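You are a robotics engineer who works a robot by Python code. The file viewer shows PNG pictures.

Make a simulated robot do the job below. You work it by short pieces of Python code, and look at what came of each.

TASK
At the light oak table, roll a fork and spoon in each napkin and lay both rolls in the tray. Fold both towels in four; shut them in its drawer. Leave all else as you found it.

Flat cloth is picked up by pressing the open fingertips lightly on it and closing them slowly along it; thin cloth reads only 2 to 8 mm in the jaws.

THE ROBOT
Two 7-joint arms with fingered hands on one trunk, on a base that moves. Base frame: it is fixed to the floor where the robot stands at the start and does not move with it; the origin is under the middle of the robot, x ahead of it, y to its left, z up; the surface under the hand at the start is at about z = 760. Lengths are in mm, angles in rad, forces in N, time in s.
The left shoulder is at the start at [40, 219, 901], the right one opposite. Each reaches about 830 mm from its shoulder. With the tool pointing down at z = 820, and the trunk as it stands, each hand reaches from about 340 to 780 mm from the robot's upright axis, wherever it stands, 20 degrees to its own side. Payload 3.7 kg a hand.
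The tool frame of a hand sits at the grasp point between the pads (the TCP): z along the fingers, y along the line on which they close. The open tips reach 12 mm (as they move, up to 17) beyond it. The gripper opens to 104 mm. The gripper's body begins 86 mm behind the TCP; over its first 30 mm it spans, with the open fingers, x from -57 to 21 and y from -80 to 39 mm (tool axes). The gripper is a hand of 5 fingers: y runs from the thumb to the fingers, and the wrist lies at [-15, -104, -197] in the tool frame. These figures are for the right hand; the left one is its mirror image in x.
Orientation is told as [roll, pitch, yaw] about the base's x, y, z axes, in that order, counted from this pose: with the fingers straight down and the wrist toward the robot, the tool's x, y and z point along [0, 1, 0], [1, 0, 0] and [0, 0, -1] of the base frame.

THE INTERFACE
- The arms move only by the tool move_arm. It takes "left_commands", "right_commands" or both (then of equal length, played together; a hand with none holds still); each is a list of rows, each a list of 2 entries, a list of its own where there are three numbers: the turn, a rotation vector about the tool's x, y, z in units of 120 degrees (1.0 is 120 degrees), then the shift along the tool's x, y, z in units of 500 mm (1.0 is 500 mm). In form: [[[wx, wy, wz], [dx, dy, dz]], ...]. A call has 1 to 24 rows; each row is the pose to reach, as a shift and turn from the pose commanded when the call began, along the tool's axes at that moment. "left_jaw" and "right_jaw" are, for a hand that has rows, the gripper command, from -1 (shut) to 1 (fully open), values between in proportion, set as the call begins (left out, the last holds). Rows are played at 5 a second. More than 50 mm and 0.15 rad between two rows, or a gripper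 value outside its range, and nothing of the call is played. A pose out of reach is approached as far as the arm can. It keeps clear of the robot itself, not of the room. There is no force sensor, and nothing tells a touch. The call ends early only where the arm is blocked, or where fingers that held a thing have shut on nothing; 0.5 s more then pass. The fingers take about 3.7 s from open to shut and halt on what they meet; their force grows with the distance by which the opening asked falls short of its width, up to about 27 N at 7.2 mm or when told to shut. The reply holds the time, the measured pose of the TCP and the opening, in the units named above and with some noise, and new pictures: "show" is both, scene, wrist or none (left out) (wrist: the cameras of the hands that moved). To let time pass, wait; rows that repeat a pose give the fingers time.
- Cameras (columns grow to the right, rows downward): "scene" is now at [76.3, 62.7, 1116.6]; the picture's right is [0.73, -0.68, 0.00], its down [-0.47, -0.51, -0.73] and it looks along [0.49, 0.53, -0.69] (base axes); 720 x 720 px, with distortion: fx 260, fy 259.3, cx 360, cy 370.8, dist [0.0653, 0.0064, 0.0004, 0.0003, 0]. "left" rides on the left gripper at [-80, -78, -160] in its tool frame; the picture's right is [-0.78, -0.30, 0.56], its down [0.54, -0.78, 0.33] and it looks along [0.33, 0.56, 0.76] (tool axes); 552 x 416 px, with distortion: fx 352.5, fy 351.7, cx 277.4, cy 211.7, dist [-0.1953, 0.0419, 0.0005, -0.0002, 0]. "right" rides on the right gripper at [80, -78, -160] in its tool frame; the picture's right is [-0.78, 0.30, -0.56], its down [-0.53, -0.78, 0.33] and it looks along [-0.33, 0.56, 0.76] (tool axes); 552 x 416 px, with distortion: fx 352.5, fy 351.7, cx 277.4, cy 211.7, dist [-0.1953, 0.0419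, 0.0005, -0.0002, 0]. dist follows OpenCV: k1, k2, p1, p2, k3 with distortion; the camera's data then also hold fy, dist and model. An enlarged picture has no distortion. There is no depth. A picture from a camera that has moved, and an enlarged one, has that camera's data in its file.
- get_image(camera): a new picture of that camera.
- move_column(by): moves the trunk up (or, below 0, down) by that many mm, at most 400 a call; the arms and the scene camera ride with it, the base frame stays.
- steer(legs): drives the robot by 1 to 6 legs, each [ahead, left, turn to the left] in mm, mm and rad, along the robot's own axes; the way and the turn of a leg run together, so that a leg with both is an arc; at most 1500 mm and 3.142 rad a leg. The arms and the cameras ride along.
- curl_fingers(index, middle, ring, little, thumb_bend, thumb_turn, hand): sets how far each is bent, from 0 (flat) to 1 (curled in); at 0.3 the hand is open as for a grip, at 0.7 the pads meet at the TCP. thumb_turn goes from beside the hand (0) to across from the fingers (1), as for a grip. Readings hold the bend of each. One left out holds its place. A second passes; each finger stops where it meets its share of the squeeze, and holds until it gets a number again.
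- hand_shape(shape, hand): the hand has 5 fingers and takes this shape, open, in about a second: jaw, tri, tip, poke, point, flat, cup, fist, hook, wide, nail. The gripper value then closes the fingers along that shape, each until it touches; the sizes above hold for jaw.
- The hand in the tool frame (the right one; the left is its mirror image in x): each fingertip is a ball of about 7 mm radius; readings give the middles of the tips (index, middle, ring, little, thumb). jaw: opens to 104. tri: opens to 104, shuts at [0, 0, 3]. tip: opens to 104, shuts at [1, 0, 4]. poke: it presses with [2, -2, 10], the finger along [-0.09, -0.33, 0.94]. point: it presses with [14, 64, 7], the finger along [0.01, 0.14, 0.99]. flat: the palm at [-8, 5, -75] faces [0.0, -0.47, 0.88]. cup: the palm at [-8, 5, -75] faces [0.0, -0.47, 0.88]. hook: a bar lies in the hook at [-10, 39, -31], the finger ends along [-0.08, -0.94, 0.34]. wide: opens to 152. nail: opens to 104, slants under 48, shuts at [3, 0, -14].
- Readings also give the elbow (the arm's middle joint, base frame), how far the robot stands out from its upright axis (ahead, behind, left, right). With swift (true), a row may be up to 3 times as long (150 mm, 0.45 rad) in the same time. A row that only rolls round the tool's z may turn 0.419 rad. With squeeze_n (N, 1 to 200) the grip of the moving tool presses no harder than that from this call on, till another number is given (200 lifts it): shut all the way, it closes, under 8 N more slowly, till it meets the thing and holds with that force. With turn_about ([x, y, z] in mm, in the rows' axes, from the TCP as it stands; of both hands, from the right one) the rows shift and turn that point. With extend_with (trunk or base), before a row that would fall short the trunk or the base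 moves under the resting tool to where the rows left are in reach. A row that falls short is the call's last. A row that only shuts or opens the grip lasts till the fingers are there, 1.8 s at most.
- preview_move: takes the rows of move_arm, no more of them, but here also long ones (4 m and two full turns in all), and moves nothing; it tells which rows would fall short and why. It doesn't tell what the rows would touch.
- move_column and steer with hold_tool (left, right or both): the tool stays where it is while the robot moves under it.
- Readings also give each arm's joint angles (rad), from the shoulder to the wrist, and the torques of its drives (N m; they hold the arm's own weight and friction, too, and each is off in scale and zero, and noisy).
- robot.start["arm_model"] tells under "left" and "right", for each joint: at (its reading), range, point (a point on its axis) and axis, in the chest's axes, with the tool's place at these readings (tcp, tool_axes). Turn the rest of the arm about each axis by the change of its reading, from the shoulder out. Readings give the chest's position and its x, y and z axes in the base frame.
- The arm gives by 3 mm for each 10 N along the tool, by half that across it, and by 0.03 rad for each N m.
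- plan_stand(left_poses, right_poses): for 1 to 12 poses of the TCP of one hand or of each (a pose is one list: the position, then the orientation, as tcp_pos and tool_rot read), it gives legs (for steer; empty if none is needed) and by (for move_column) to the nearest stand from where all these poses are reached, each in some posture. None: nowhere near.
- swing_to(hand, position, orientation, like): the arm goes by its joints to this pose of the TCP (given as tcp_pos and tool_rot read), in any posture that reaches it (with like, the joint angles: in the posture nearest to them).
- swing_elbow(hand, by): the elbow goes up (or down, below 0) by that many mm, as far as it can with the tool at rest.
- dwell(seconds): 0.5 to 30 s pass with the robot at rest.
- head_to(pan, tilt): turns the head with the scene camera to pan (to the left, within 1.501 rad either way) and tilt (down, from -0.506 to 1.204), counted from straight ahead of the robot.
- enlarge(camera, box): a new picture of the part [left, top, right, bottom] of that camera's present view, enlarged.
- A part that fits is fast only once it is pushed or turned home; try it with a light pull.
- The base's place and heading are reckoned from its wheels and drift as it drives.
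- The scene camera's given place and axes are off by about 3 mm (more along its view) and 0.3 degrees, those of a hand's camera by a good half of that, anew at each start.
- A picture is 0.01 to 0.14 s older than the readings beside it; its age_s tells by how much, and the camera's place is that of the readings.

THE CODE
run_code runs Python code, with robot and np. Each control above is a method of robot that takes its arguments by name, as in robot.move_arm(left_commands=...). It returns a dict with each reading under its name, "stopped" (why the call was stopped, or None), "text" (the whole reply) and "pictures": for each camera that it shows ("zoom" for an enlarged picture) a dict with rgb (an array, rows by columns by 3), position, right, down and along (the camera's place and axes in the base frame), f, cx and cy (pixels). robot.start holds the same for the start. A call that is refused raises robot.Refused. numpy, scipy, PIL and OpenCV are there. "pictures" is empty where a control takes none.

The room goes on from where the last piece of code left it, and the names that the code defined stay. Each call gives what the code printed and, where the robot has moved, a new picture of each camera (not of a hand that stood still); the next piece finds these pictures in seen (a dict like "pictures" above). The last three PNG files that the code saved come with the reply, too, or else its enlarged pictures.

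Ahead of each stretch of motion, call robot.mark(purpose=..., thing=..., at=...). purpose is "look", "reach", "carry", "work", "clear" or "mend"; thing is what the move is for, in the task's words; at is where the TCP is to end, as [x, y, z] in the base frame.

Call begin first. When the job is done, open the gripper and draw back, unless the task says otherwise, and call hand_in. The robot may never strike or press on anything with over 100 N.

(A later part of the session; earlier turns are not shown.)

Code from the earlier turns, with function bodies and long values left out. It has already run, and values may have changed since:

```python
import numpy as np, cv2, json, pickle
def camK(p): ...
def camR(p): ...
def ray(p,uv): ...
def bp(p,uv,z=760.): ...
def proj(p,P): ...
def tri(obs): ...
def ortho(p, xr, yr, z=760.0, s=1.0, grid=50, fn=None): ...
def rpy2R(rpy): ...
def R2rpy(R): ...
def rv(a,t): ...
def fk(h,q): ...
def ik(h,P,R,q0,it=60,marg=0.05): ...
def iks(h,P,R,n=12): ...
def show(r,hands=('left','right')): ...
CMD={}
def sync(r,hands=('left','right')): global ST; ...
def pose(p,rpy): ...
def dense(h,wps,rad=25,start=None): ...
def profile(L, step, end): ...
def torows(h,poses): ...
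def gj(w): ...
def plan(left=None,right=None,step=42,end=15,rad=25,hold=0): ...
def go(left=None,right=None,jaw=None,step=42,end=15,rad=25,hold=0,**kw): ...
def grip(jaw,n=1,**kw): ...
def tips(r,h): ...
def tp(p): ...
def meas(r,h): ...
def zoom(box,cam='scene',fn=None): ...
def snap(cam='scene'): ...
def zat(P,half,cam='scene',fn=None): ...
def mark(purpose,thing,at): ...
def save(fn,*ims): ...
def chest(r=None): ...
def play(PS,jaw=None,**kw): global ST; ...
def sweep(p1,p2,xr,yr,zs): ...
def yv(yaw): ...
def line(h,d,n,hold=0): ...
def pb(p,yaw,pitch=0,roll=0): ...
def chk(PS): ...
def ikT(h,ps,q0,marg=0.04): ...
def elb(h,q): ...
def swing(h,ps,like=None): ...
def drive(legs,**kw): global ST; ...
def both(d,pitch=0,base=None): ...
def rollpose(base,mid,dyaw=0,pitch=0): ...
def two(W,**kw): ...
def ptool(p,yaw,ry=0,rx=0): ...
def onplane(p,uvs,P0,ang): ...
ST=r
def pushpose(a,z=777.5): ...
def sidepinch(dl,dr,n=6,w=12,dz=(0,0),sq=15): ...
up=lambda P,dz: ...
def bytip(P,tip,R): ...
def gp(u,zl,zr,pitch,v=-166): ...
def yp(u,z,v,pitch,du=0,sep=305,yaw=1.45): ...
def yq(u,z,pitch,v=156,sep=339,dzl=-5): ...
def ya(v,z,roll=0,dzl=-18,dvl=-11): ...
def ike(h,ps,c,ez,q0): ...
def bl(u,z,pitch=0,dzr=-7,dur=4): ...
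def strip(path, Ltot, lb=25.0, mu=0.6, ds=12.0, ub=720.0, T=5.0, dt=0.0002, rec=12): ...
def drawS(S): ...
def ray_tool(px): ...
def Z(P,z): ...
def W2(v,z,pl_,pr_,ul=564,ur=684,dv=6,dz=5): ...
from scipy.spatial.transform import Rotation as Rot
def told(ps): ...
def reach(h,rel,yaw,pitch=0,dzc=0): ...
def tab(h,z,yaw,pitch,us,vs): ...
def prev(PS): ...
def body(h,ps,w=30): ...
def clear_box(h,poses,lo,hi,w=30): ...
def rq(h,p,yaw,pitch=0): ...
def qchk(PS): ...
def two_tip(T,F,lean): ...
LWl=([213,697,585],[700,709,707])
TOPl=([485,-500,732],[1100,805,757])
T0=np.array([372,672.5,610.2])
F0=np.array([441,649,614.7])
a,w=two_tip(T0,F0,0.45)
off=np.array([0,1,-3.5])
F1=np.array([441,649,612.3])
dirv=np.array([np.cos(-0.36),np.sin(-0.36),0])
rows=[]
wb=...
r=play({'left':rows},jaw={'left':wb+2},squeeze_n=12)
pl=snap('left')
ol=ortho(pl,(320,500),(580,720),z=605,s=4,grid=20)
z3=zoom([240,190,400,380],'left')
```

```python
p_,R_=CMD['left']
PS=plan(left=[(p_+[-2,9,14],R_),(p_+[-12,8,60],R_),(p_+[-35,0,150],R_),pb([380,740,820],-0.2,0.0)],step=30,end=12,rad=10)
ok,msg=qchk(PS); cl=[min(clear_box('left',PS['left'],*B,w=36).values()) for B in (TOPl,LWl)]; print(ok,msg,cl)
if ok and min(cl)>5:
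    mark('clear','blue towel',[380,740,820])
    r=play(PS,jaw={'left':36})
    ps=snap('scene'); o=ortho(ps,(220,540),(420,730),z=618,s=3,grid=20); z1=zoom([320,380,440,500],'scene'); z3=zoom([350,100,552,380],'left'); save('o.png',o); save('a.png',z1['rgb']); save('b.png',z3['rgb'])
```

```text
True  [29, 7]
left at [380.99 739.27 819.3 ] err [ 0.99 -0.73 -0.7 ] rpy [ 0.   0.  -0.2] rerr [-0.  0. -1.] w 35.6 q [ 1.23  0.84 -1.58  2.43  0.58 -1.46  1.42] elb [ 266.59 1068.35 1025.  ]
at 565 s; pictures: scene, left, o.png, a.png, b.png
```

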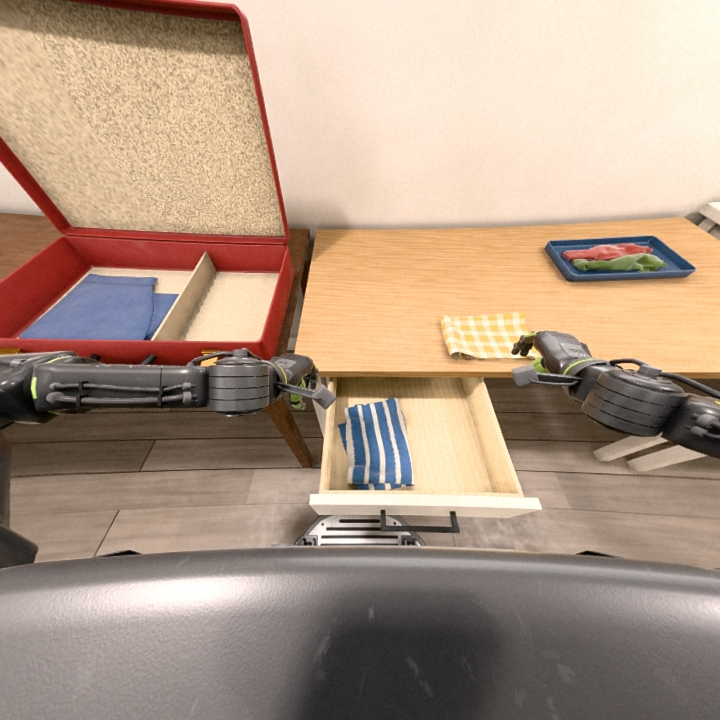

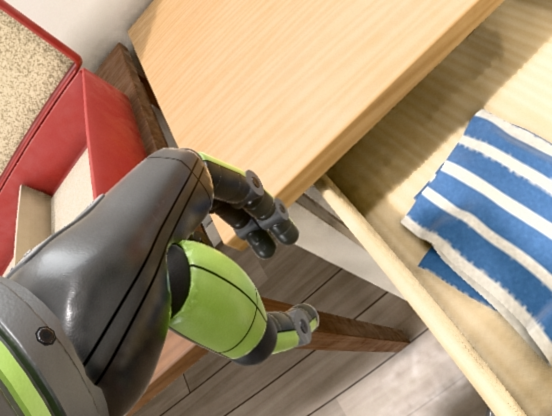

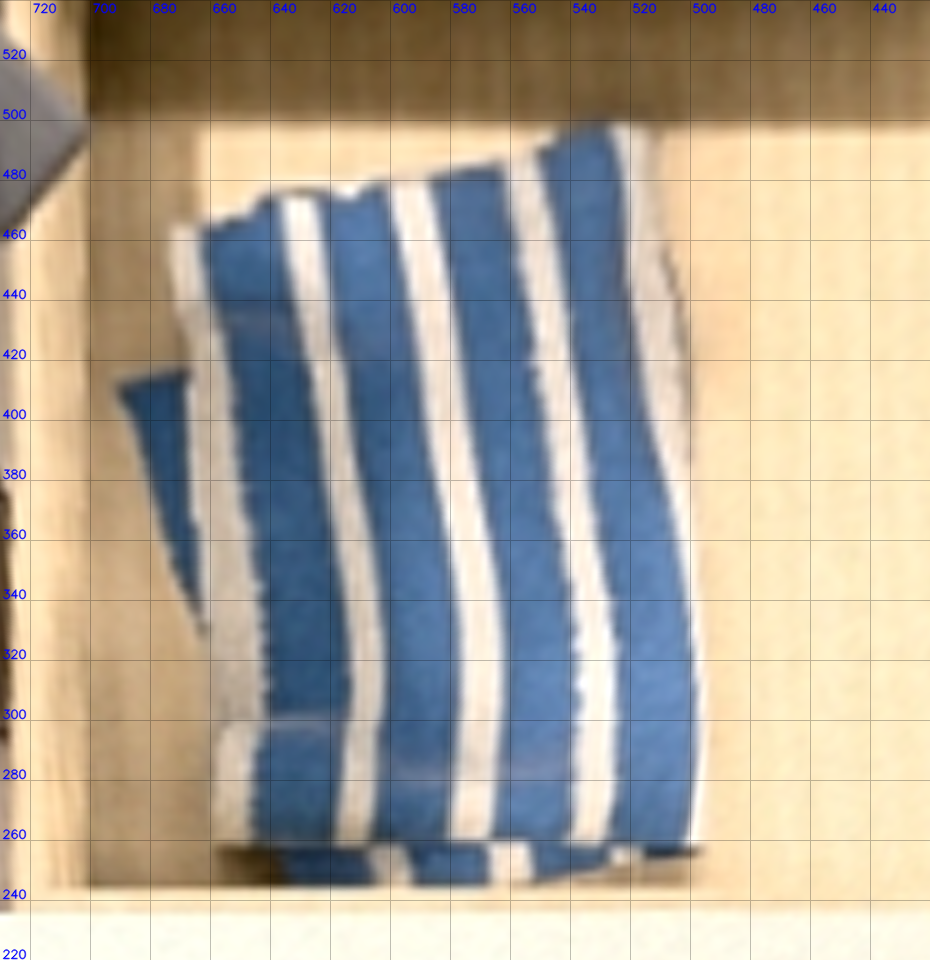

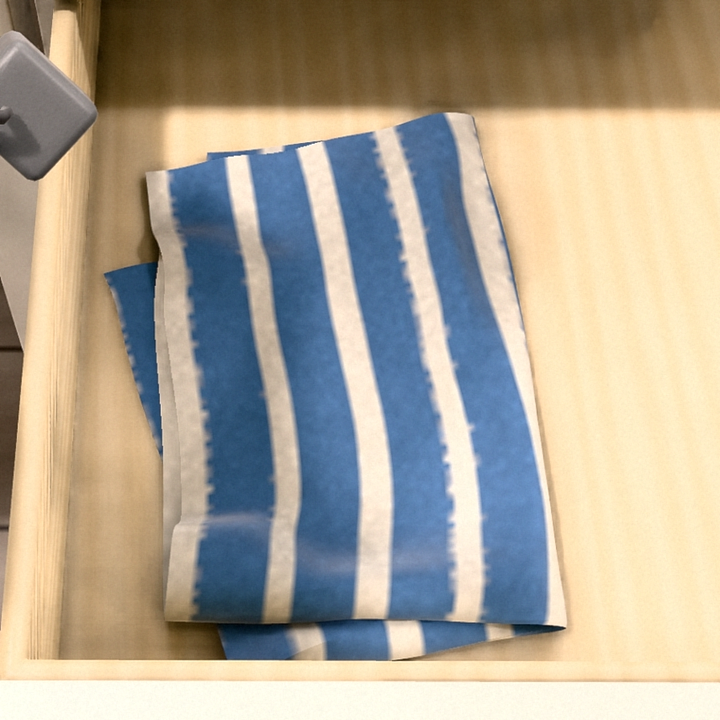

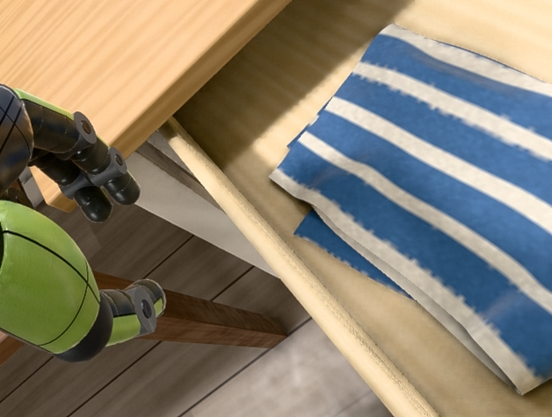

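```python
pl=snap('left'); ol=ortho(pl,(360,510),(570,720),z=606,s=5,grid=20); save('o.png',ol)
T0=np.array([398,677.5,611.2]); F0=np.array([455,622,612.6]); F1=np.array([432,653,612.6])
a,w=two_tip(T0,F0,0.45); b,w1=two_tip(T0,F1,0.45)
print(a[0],w,w1,clear_box('left',[a],*LWl,w=w),clear_box('left',[b],*LWl,w=w1),clear_box('left',[a,b],*TOPl,w=w))
PS=plan(left=[(a[0]+[-35,0,160],a[1]),(a[0]+[-8,-3,60],a[1]),(a[0]+[0,0,10],a[1])],step=32,end=6,rad=20)
print(qchk(PS),[min(clear_box('left',PS['left'],*B,w=w).values()) for B in (TOPl,LWl)])
```

```text
[428.63 651.57 616.65] 64.85067994647484 26.739101113727447 {'ftip': 55, 'pip': 82, 'knuck': 54, 'curl': 23, 'ttip': 13, 'tbase': 16, 'wrist': 39, 'cam': 72} {'ftip': 22, 'pip': 45, 'knuck': 29, 'curl': 6, 'ttip': 13, 'tbase': 13, 'wrist': 35, 'cam': 86} {'ftip': 106, 'pip': 57, 'knuck': 19, 'curl': 40, 'ttip': 142, 'tbase': 115, 'wrist': 146, 'cam': 182}
(True, '') [14, 13]
at 565 s; pictures: scene, o.png
```

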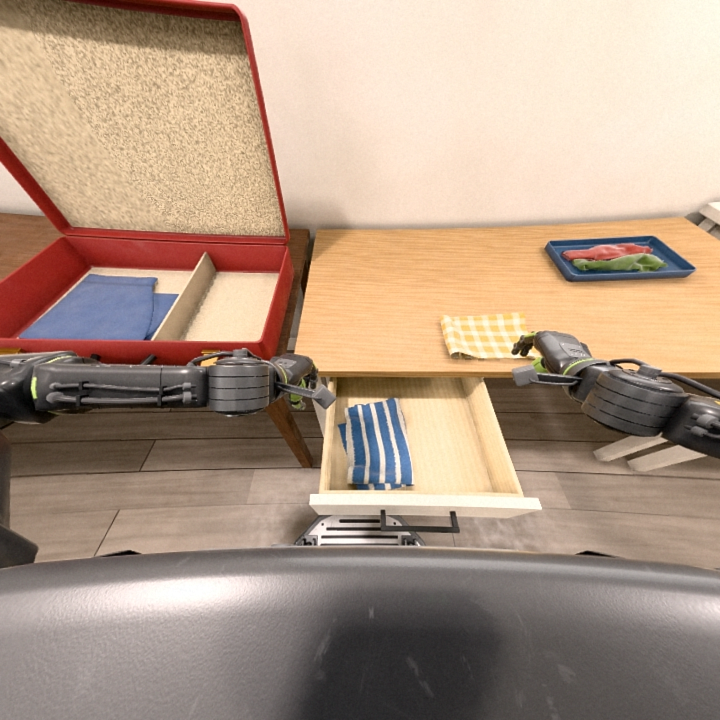

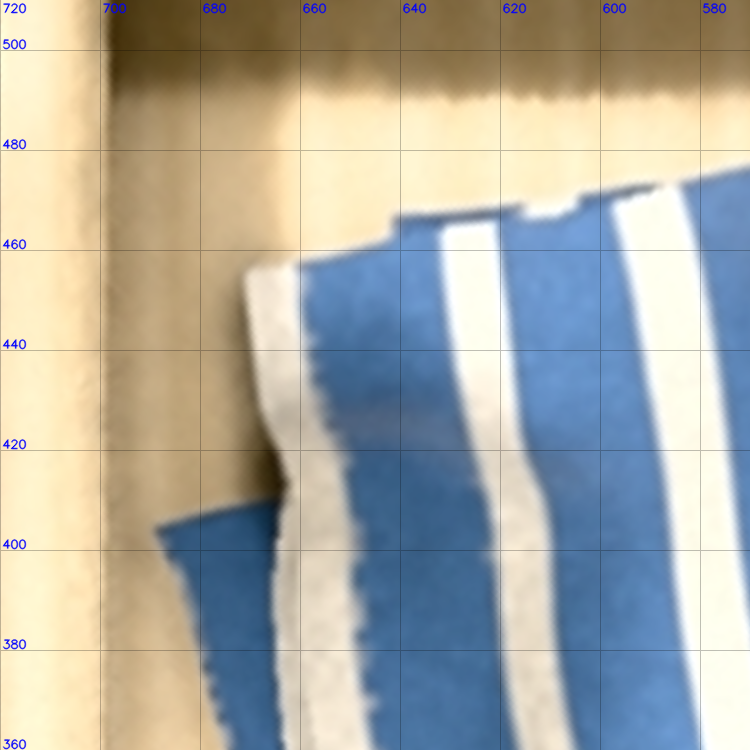

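```python
T0=np.array([395,676,611.2]); F0=np.array([452,622,612.4]); F1=np.array([430,646,612.4])
a,w=two_tip(T0,F0,0.48); off=np.array([-0.5,2.5,-4.5])
PS=plan(left=[(a[0]+[-38,0,160],a[1]),(a[0]+[-8,-3,60],a[1]),(a[0]+[0,1,8],a[1]),(a[0]+off,a[1])],step=32,end=4,rad=10)
ok,msg=qchk(PS); cl=[min(clear_box('left',PS['left'],*B,w=w).values()) for B in (TOPl,LWl)]; print(ok,msg,cl)
if ok and min(cl)>5:
    mark('mend','blue towel',a[0])
    r=play(PS,jaw={'left':w}); print(tips(r,'left')[[0,4]], r['left_fingertips'])
    z3=zoom([230,170,410,400],'left'); save('a.png',z3['rgb'])
```

```text
True  [18, 12]
left at [426.   650.22 615.3 ] err [ 0.99 -3.02  3.17] rpy [ 0.47 -0.08 -0.66] rerr [ 0.  3. -1.] w 62.2 q [ 1.01  0.29 -2.05  1.72 -0.03 -1.28  1.28] elb [311.49 920.44 930.  ]
[[453.7  621.3  611.3 ]
 [396.24 677.62 610.2 ]] [[-8.3, 39.2, 3.7], [8.8, 39.3, 4.4], [25.3, -7.2, -56.8], [35.3, -8.0, -62.3], [2.0, -40.6, 3.2]]
at 569 s; pictures: scene, left, a.png
```

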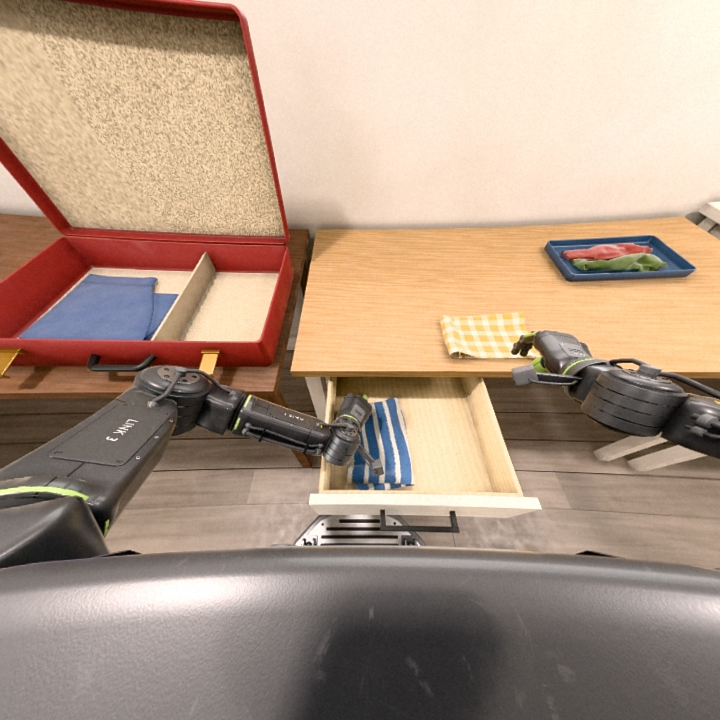

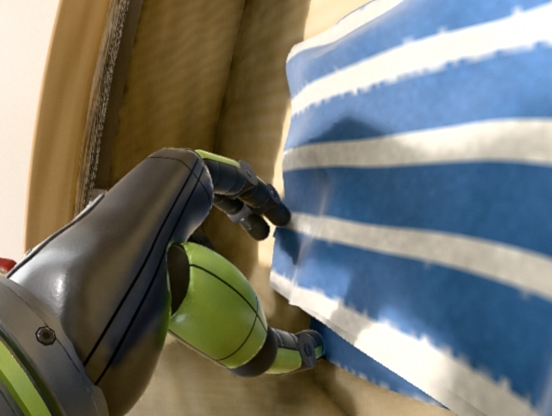

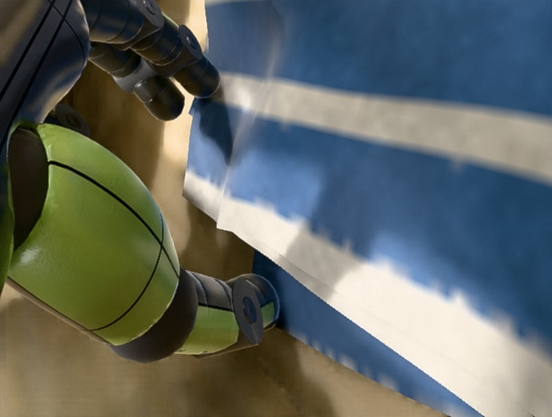

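```python
print(CMD['left'][0], ST['clock'])
rows=[]; n=7
for k in range(1,n+1):
    t=min(k/6,1); b,wb=two_tip(T0,F0*(1-t)+F1*t,0.48); rows.append((b[0]+off,b[1]))
print(wb,min(clear_box('left',rows,*LWl,w=wb).values()))
r=play({'left':rows},jaw={'left':wb+6},squeeze_n=12); print(tips(r,'left')[[0,4]], r['left_fingertips'])
pl=snap('left'); ol=ortho(pl,(340,500),(570,720),z=605,s=4,grid=20); z3=zoom([220,150,420,400],'left'); save('a.png',z3['rgb']); save('o.png',ol)
```

```text
[425.01 653.24 612.13] 568.6
31.013272387651835 9
left at [415.71 662.47 615.  ] err [ 2.13 -3.18  2.88] rpy [ 0.46 -0.15 -0.55] rerr [-6. -9. -4.] w 24.4 q [ 0.95  0.31 -2.03  1.75 -0.13 -1.39  1.38] elb [298.44 927.43 914.9 ]
[[430.6  647.16 610.53]
 [402.59 671.84 611.61]] [[-8.1, 19.8, 4.3], [9.1, 17.1, 3.6], [24.5, -5.7, -61.4], [35.9, -6.8, -66.6], [0.6, -16.4, 1.4]]
at 570 s; pictures: scene, left, a.png, o.png
```

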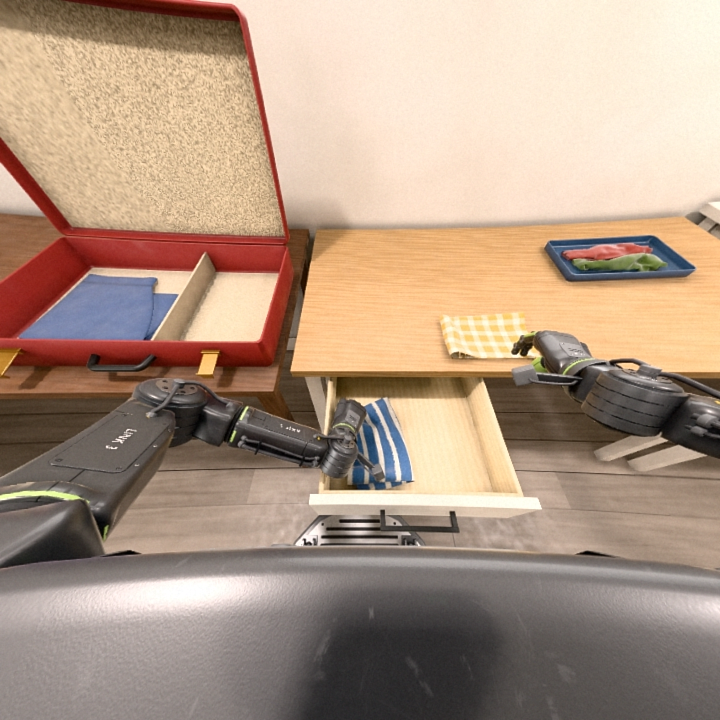

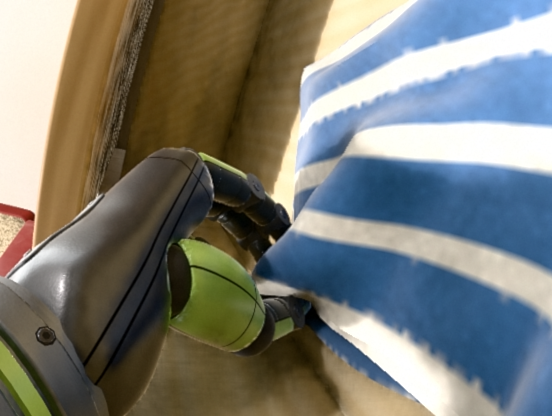

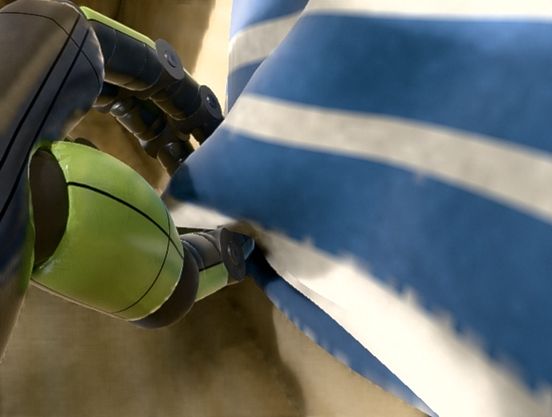

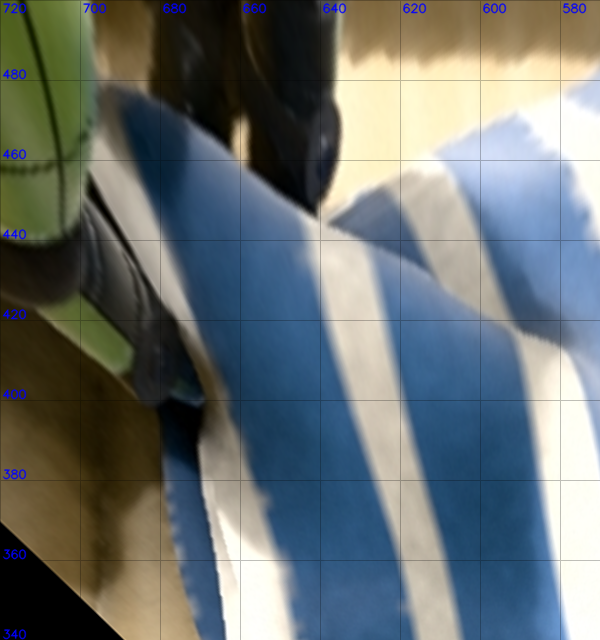

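```python
p_,R_=CMD['left']
PS=plan(left=[(p_+[-3,0,16],R_),(p_+[-14,0,62],R_),(p_+[-35,0,150],R_),pb([380,740,820],-0.2,0.0)],step=30,end=12,rad=10)
ok,msg=qchk(PS); cl=[min(clear_box('left',PS['left'],*B,w=36).values()) for B in (TOPl,LWl)]; print(ok,msg,cl)
if ok and min(cl)>5:
    mark('clear','blue towel',[380,740,820])
    r=play(PS)
    ps=snap('scene'); o=ortho(ps,(220,540),(420,730),z=618,s=3,grid=20); z1=zoom([320,380,440,500],'scene'); z3=zoom([350,100,552,380],'left'); save('o.png',o); save('a.png',z1['rgb']); save('b.png',z3['rgb'])
```

```text
True  [40, 9]
left at [380.45 739.04 820.2 ] err [ 0.45 -0.96  0.2 ] rpy [-0.  -0.  -0.2] rerr [-1. -3. -1.] w 36.4 q [ 1.18  0.84 -1.53  2.43  0.57 -1.48  1.4 ] elb [ 262.71 1068.8  1014.8 ]
at 574 s; pictures: scene, left, o.png, a.png, b.png
```

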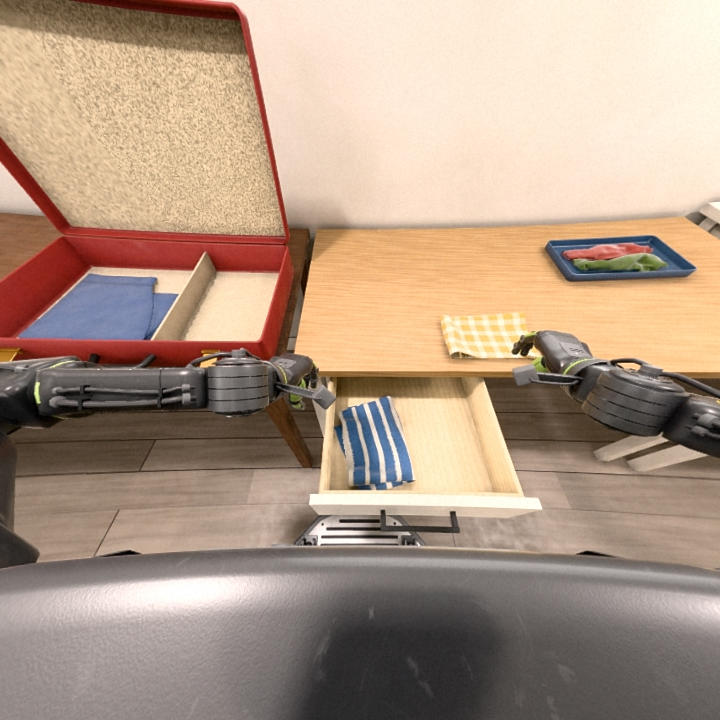

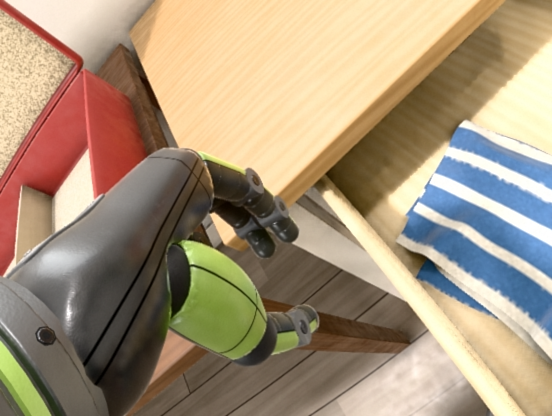

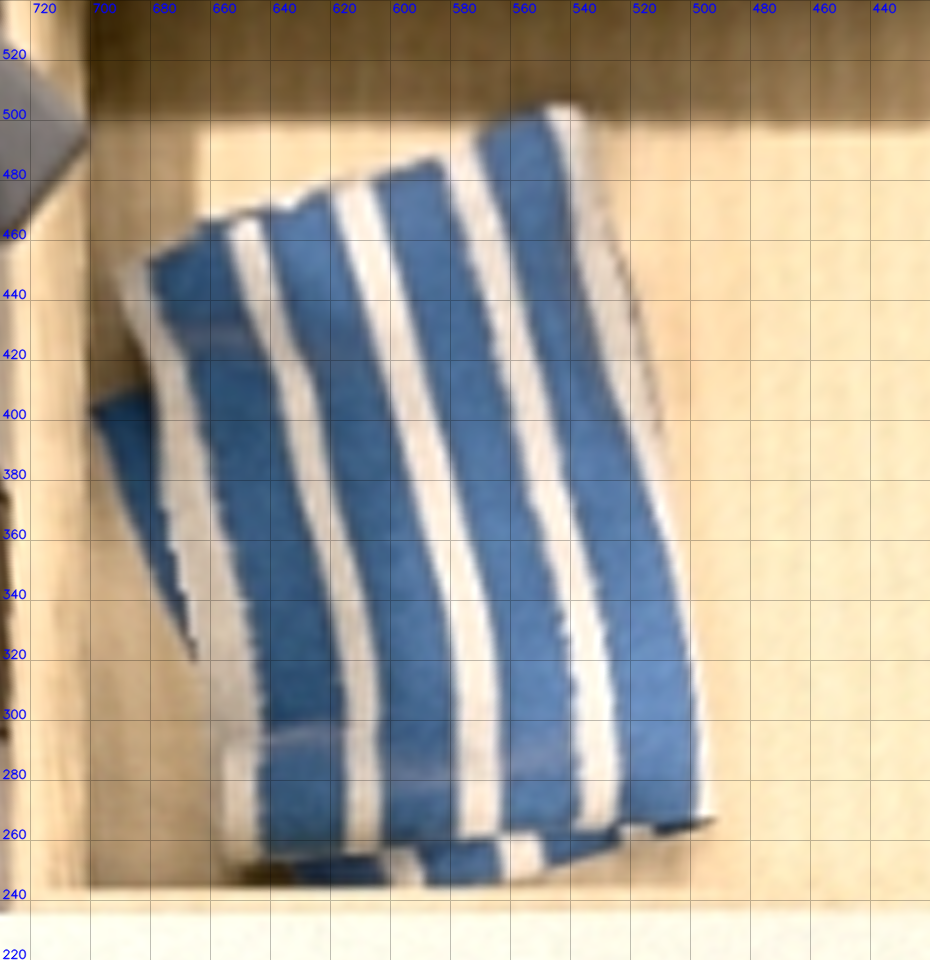

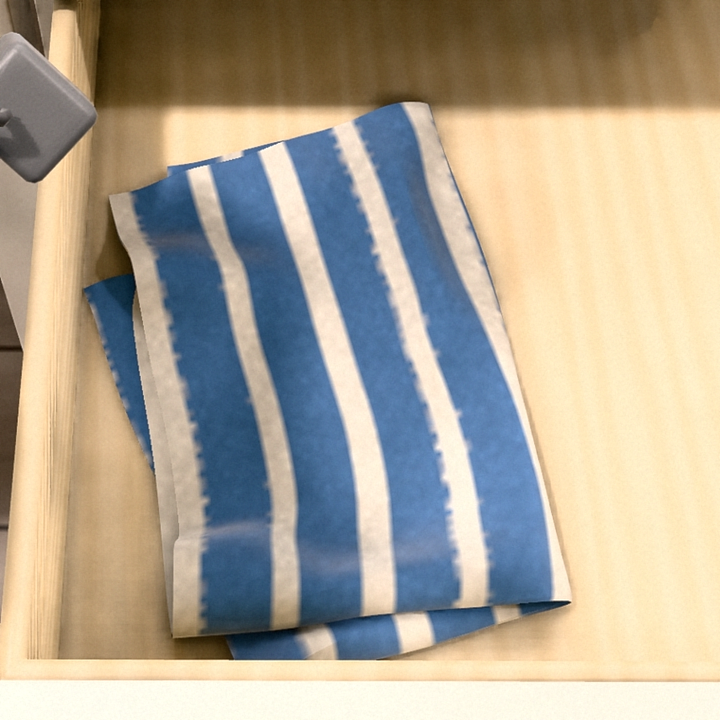

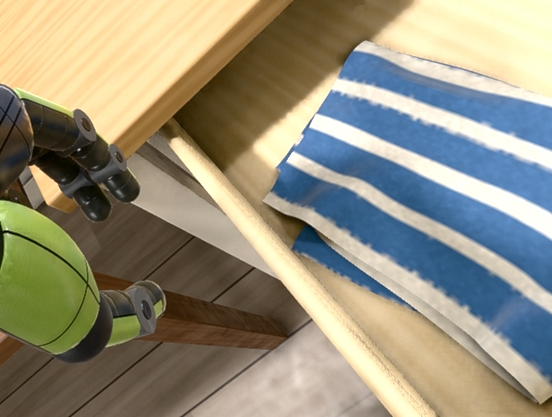

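```python
p,R=pb([407.4,510.4,708.2],-0.01,0.61); c=p+R@np.array([80,-78,-160.]); print(c)
for name,px,vs in (('rod foot',(183,262),(490,500,510)),('rod top',(118,410),(490,500,510)),('link foot',(138,310),(530,540,550)),('link top',(98,410),(530,540,550))):
    d=R@ray_tool(px)
    print(name,[((c+d*(v-c[1])/d[1])-[140.7,628,0]).round() for v in vs])
ps=snap('scene'); print('hinges',[bp(ps,(409,540),z)-[16,625.5,0] for z in (250,300)])
z1=zoom([420,290,560,380],'scene'); z2=zoom([80,80,330,300],'right'); save('a.png',z1['rgb']); save('b.png',z2['rgb'])
```

```text
[435.79 591.18 883.57]
rod foot [array([ 166., -138.,  375.]), array([ 179., -128.,  426.]), array([ 191., -118.,  476.])]
rod top [array([  -3., -138.,  516.]), array([  27., -128.,  552.]), array([  56., -118.,  588.])]
link foot [array([125., -98., 506.]), array([153., -88., 568.]), array([180., -78., 630.])]
link top [array([ 59., -98., 603.]), array([ 98., -88., 649.]), array([136., -78., 695.])]
hinges [array([ 151.48, -161.89,  250.  ]), array([ 148.68, -154.21,  300.  ])]
at 574 s; pictures: a.png, b.png
```

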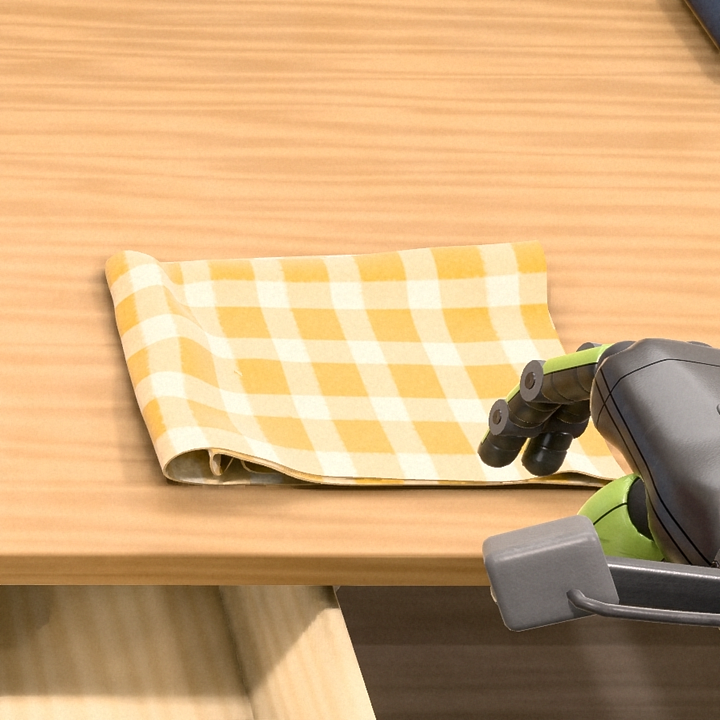

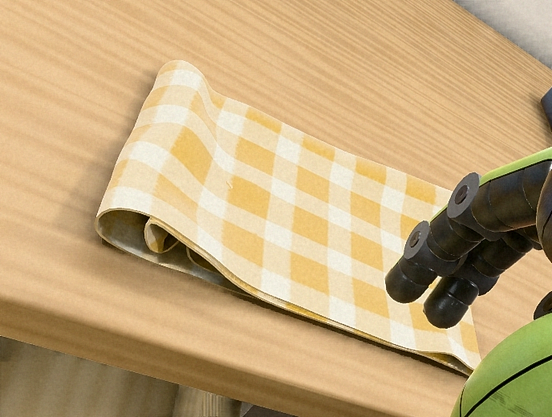

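```python
from scipy.optimize import brentq
def scoop(F,w,yaw,lean,dz,fx=-9.):
    # pose with the lower finger's tip at F and the thumb's tip dz below it
    f=np.array([fx,w/2+6.3,4.0]); t=np.array([0,-(w/2+8),2.6])
    g=lambda rx:(ptool([0,0,0],yaw,lean,rx)[1]@(t-f))[2]+dz
    rx=brentq(g,-0.7,0.7); R=ptool([0,0,0],yaw,lean,rx)[1]
    return (np.array(F,float)-R@f,R)
YF=np.array([606,338,773.3]); yw,ln=-1.45,0.32
a=scoop(YF,66,yw,ln,3.3); print(a[0],a[1].round(2),[q[0].round(1) for q in body('right',a,66)['ttip']+body('right',a,66)['ftip']])
b=scoop(YF,12,yw,ln,2.0); print(b[0],b[1][:,2].round(2))
PS=plan(right=[pb([520,340,870],-0.8,-0.2),(a[0]+[0,0,50],a[1])],step=35,end=10,rad=25)
print(len(PS['right']),qchk(PS))
PS2=plan(right=[pb([520,340,870],-0.8,-0.2),(a[0]+[0,0,50],a[1]),(a[0]+[0,0,-3],a[1]),(b[0]+[0,0,-3],b[1])],step=45,end=30,rad=5); print(qchk(PS2))
```

```text
[609.68 378.24 776.26] [[ 0.94  0.09  0.32]
 [ 0.11 -0.99 -0.06]
 [ 0.31  0.09 -0.94]] [array([607.1, 417.7, 769.7]), array([623. , 339.4, 779. ]), array([606.1, 337.3, 773.4])]
[612.66 351.81 776.95] [ 0.33 -0.21 -0.92]
14 (True, '')
(True, '')
at 574 s; pictures: scene
```

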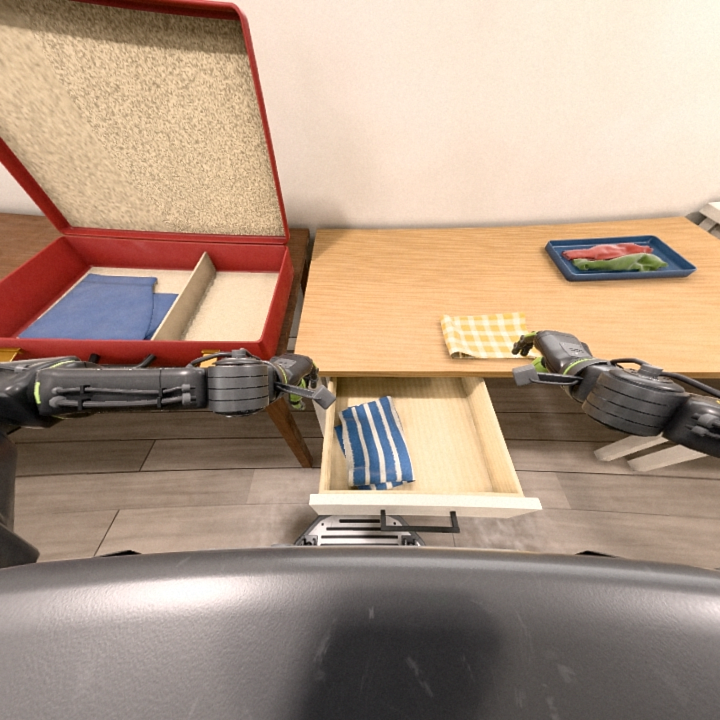

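```python
mark('reach','yellow towel',a[0])
r=play(PS,jaw={'right':66}); print(tips(r,'right'))
pr=snap('right'); ol=ortho(pr,(510,710),(280,450),z=765,s=4,grid=20); save('o.png',ol)
```

```text
right at [609.7  377.92 825.7 ] err [ 0.02 -0.32 -0.56] rpy [ 0.32 -0.09 -1.48] rerr [-0.  1.  1.] w 64.1 q [ 1.05  0.45 -1.09  1.45  0.28 -1.96  2.2 ] elb [315.92 284.7  964.  ]
[[621.99 338.52 828.11]
 [606.81 337.06 822.94]
 [567.63 384.73 869.37]
 [555.42 386.38 872.95]
 [606.99 418.84 819.46]]
at 577 s; pictures: scene, right, o.png
```

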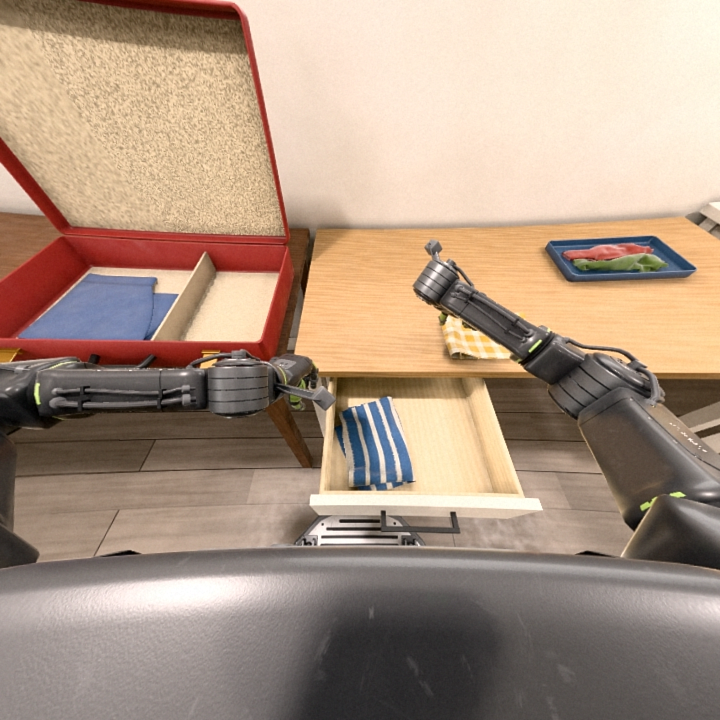

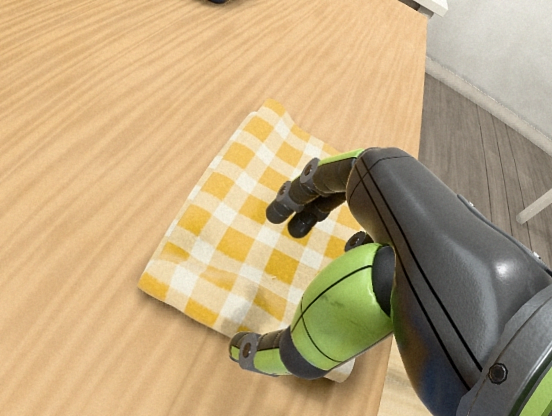

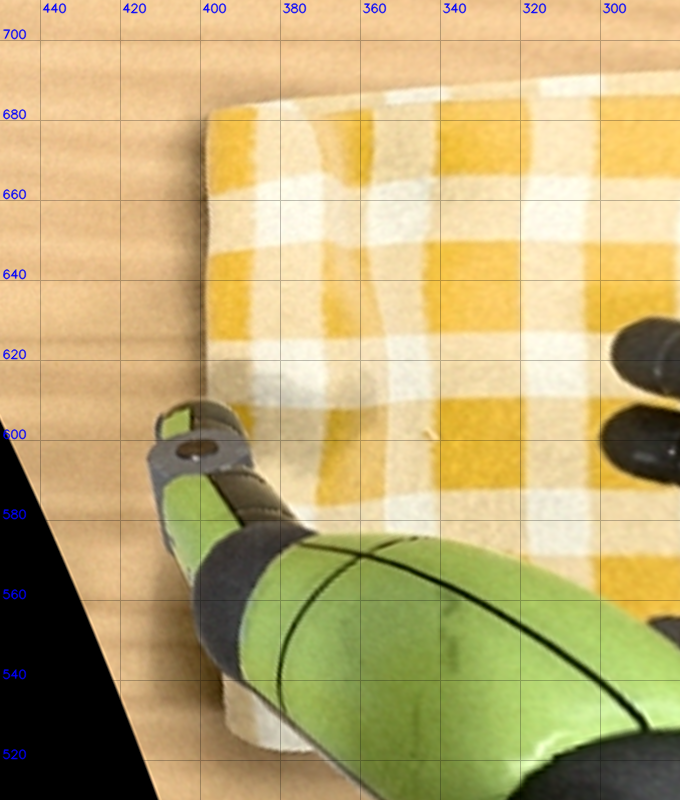

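```python
YF=np.array([600,340,773.3]); a=scoop(YF,66,yw,ln,3.3)
PS=plan(right=[(a[0]+[0,0,12],a[1]),(a[0]+[0,0,-2.5],a[1])],step=16,end=4,rad=4)
r=play(PS); print(tips(r,'right')[[0,1,4]], r['right_fingertips'])
z2=zoom([150,170,390,400],'right'); save('a.png',z2['rgb'])
```

```text
right at [603.47 380.31 777.7 ] err [-0.2   0.07  3.94] rpy [ 0.32 -0.09 -1.48] rerr [ 4. -1.  1.] w 63.6 q [ 0.97  0.45 -1.12  1.41  0.25 -1.87  2.26] elb [304.87 287.27 944.8 ]
[[615.76 340.91 779.98]
 [600.6  339.46 774.76]
 [601.31 419.78 771.48]] [[7.8, 40.4, 4.0], [-8.3, 40.0, 4.1], [-25.2, -6.5, -55.2], [-35.4, -8.9, -62.6], [0.5, -39.9, 3.0]]
at 579 s; pictures: scene, right, a.png
```

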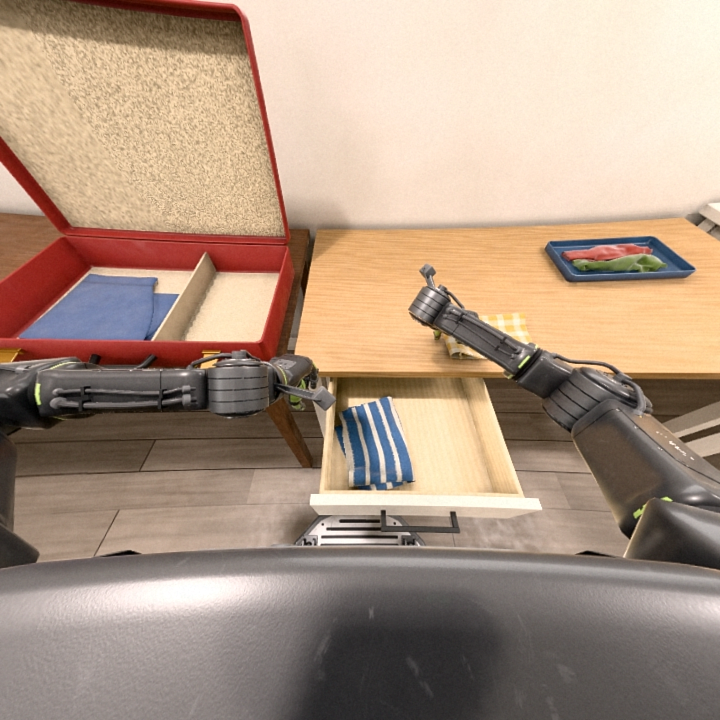

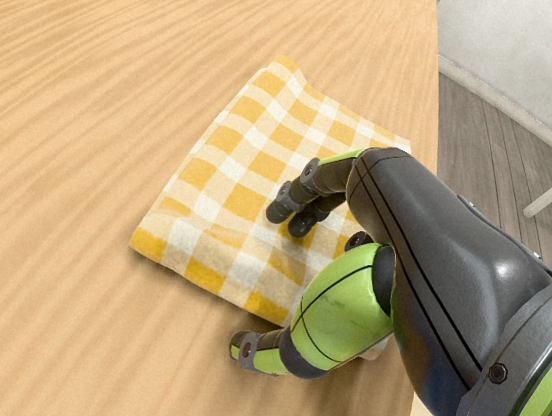

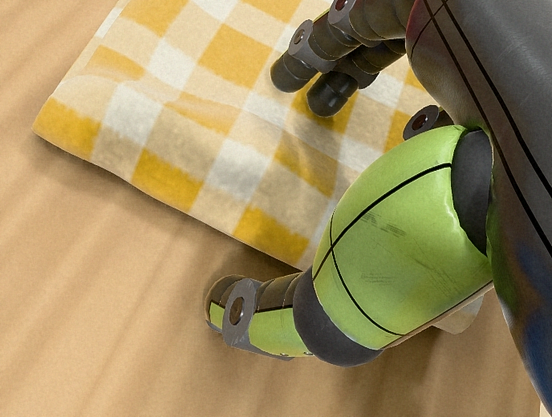

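```python
mark('work','yellow towel',[606,354,776])
rows=[]
for k in range(1,12):
    w=max(64-5.4*k,12); b=scoop(YF+[0,0,-1.3],w,yw,ln,3.3-1.5*(64-w)/52); rows.append(b)
print(qchk({'right':rows}))
r=play({'right':rows},jaw={'right':13},squeeze_n=15); print(tips(r,'right')[[0,1,4]], r['right_fingertips'])
z2=zoom([150,150,390,400],'right'); z1=zoom([420,290,560,380],'scene'); save('a.png',z2['rgb']); save('b.png',z1['rgb'])
```

```text
(True, '')
right at [607.09 353.65 778.  ] err [ 0.46 -0.15  2.25] rpy [ 0.33 -0.23 -1.53] rerr [1. 3. 0.] w 7.6 q [ 0.99  0.43 -1.18  1.34  0.16 -1.91  2.26] elb [307.84 291.9  946.1 ]
[[616.18 347.28 778.49]
 [599.82 343.52 772.92]
 [607.93 364.74 774.3 ]] [[8.0, 6.7, 3.8], [-9.6, 8.4, 4.3], [-24.7, -6.7, -58.6], [-37.0, -7.9, -65.7], [0.9, -11.6, 1.5]]
at 581 s; pictures: scene, right, a.png, b.png
```

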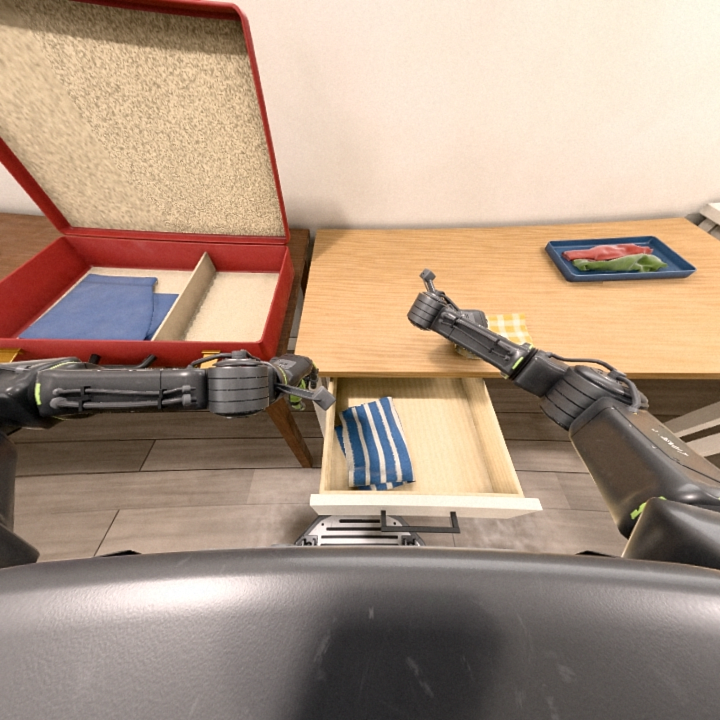

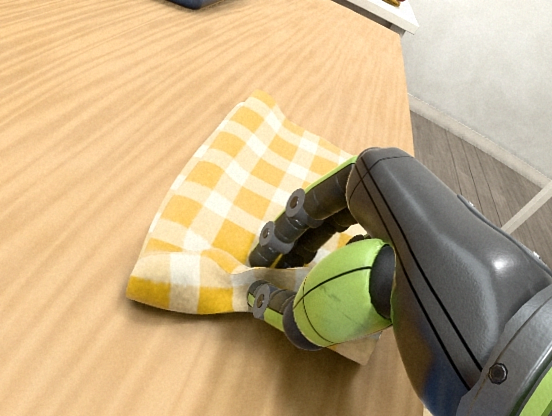

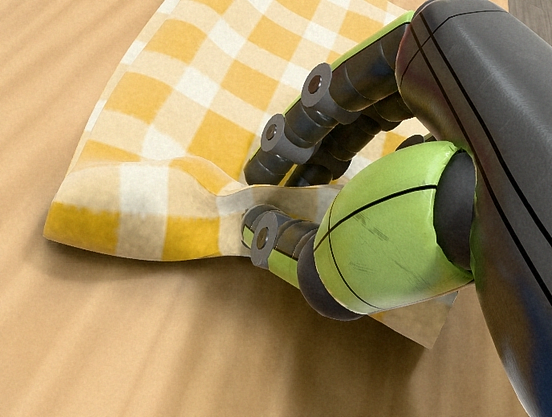

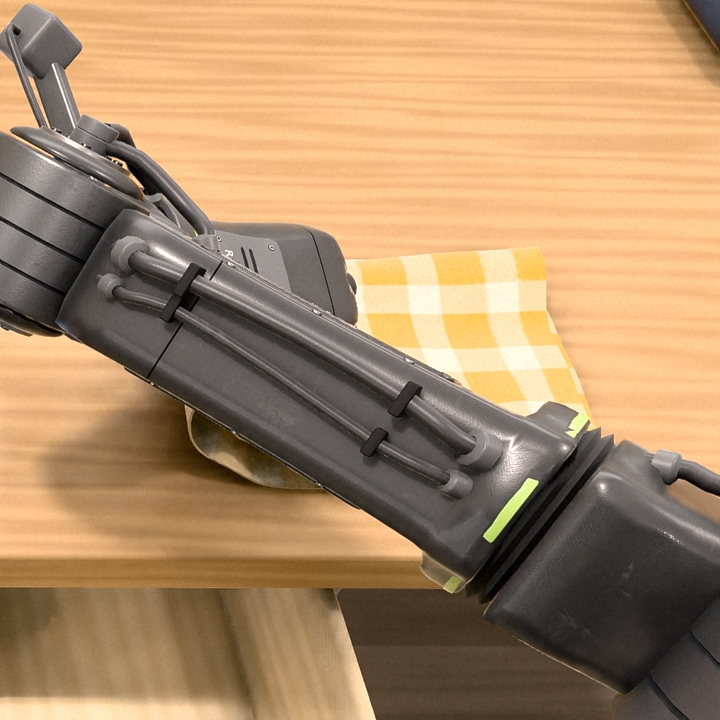

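```python
r=grip({'right':0},squeeze_n=18)
Ry0=CMD['right'][1].copy()
def ypose(p,dy,pit=0.):
    return (np.array(p,float),Rot.from_euler('y',pit).as_matrix()@Rot.from_euler('z',dy).as_matrix()@Ry0)
PS=plan(right=[ypose([606,358,815],0),ypose([603,378,885],0.1),ypose([598,405,922],0.6),ypose([580,418,925],1.2),ypose([560,416,920],1.5)],step=22,end=8,rad=15)
ok,msg=qchk(PS); print(len(PS['right']),ok,msg)
if ok:
    mark('carry','yellow towel',[560,416,920])
    r=play(PS)
    z1=zat([580,416,850],170); save('a.png',z1['rgb'])
```

```text
right at [607.23 353.22 777.1 ] err [ 0.61 -0.58  1.35] rpy [ 0.33 -0.23 -1.53] rerr [1. 3. 0.] w 4.5 q [ 0.99  0.43 -1.18  1.34  0.16 -1.91  2.26] elb [307.84 291.9  946.1 ]
26 True 
right at [560.57 416.25 919.6 ] err [ 0.57  0.25 -0.4 ] rpy [ 0.33 -0.22 -0.03] rerr [ 3.  2. -1.] w 0.3 q [ 1.35  1.12 -1.4   2.    0.86 -0.84  1.22] elb [ 211.43  130.88 1072.9 ]
at 589 s; pictures: scene, right, a.png
```

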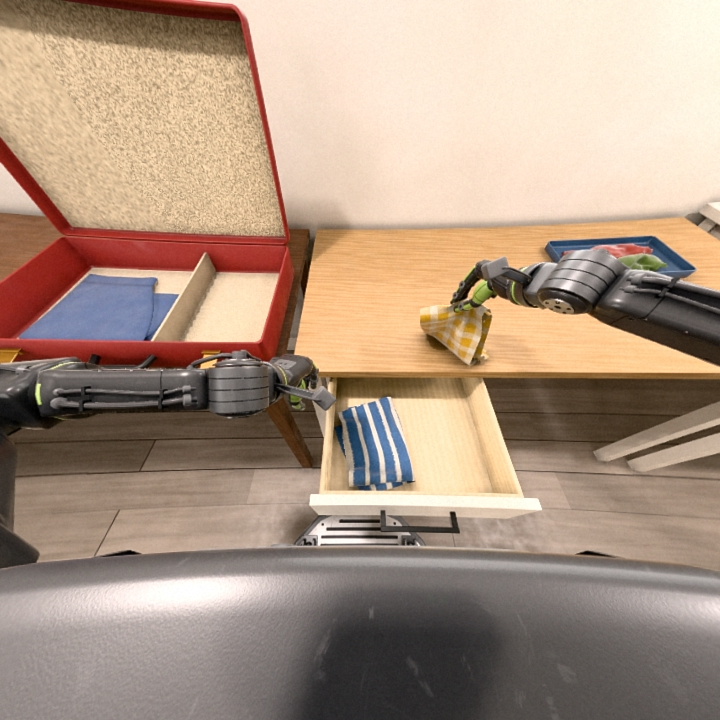

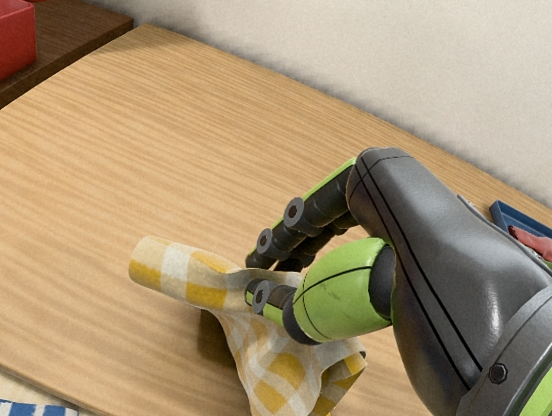

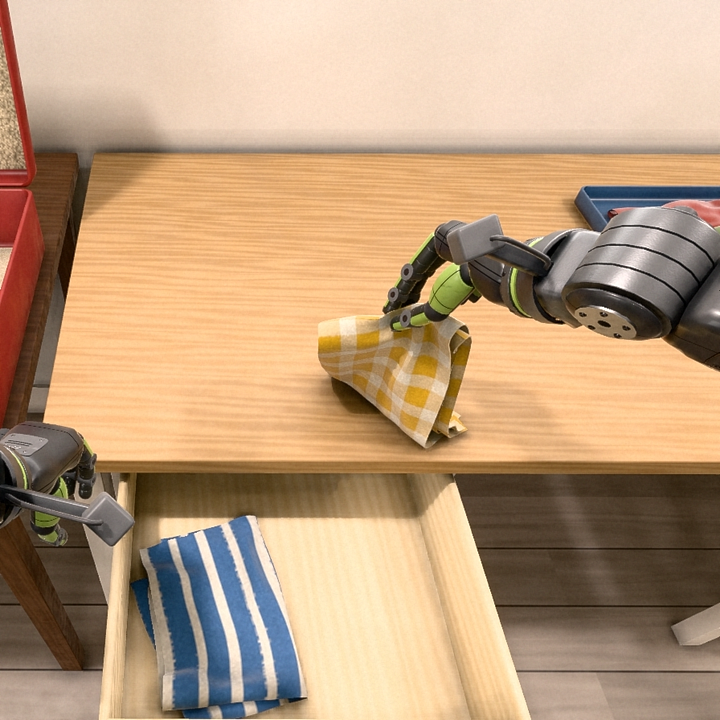

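```python
z1=zoom([410,290,500,380],'scene'); z2=zoom([110,200,410,416],'right'); save('a.png',z1['rgb']); save('b.png',z2['rgb'])
ps=snap('scene'); print(bp(ps,(470,365),766),bp(ps,(487,357),766),bp(ps,(432,340),766))
```

```text
[512.15 347.2  766.  ] [538.27 298.04 766.  ] [598.09 429.56 766.  ]
at 589 s; pictures: a.png, b.png
```

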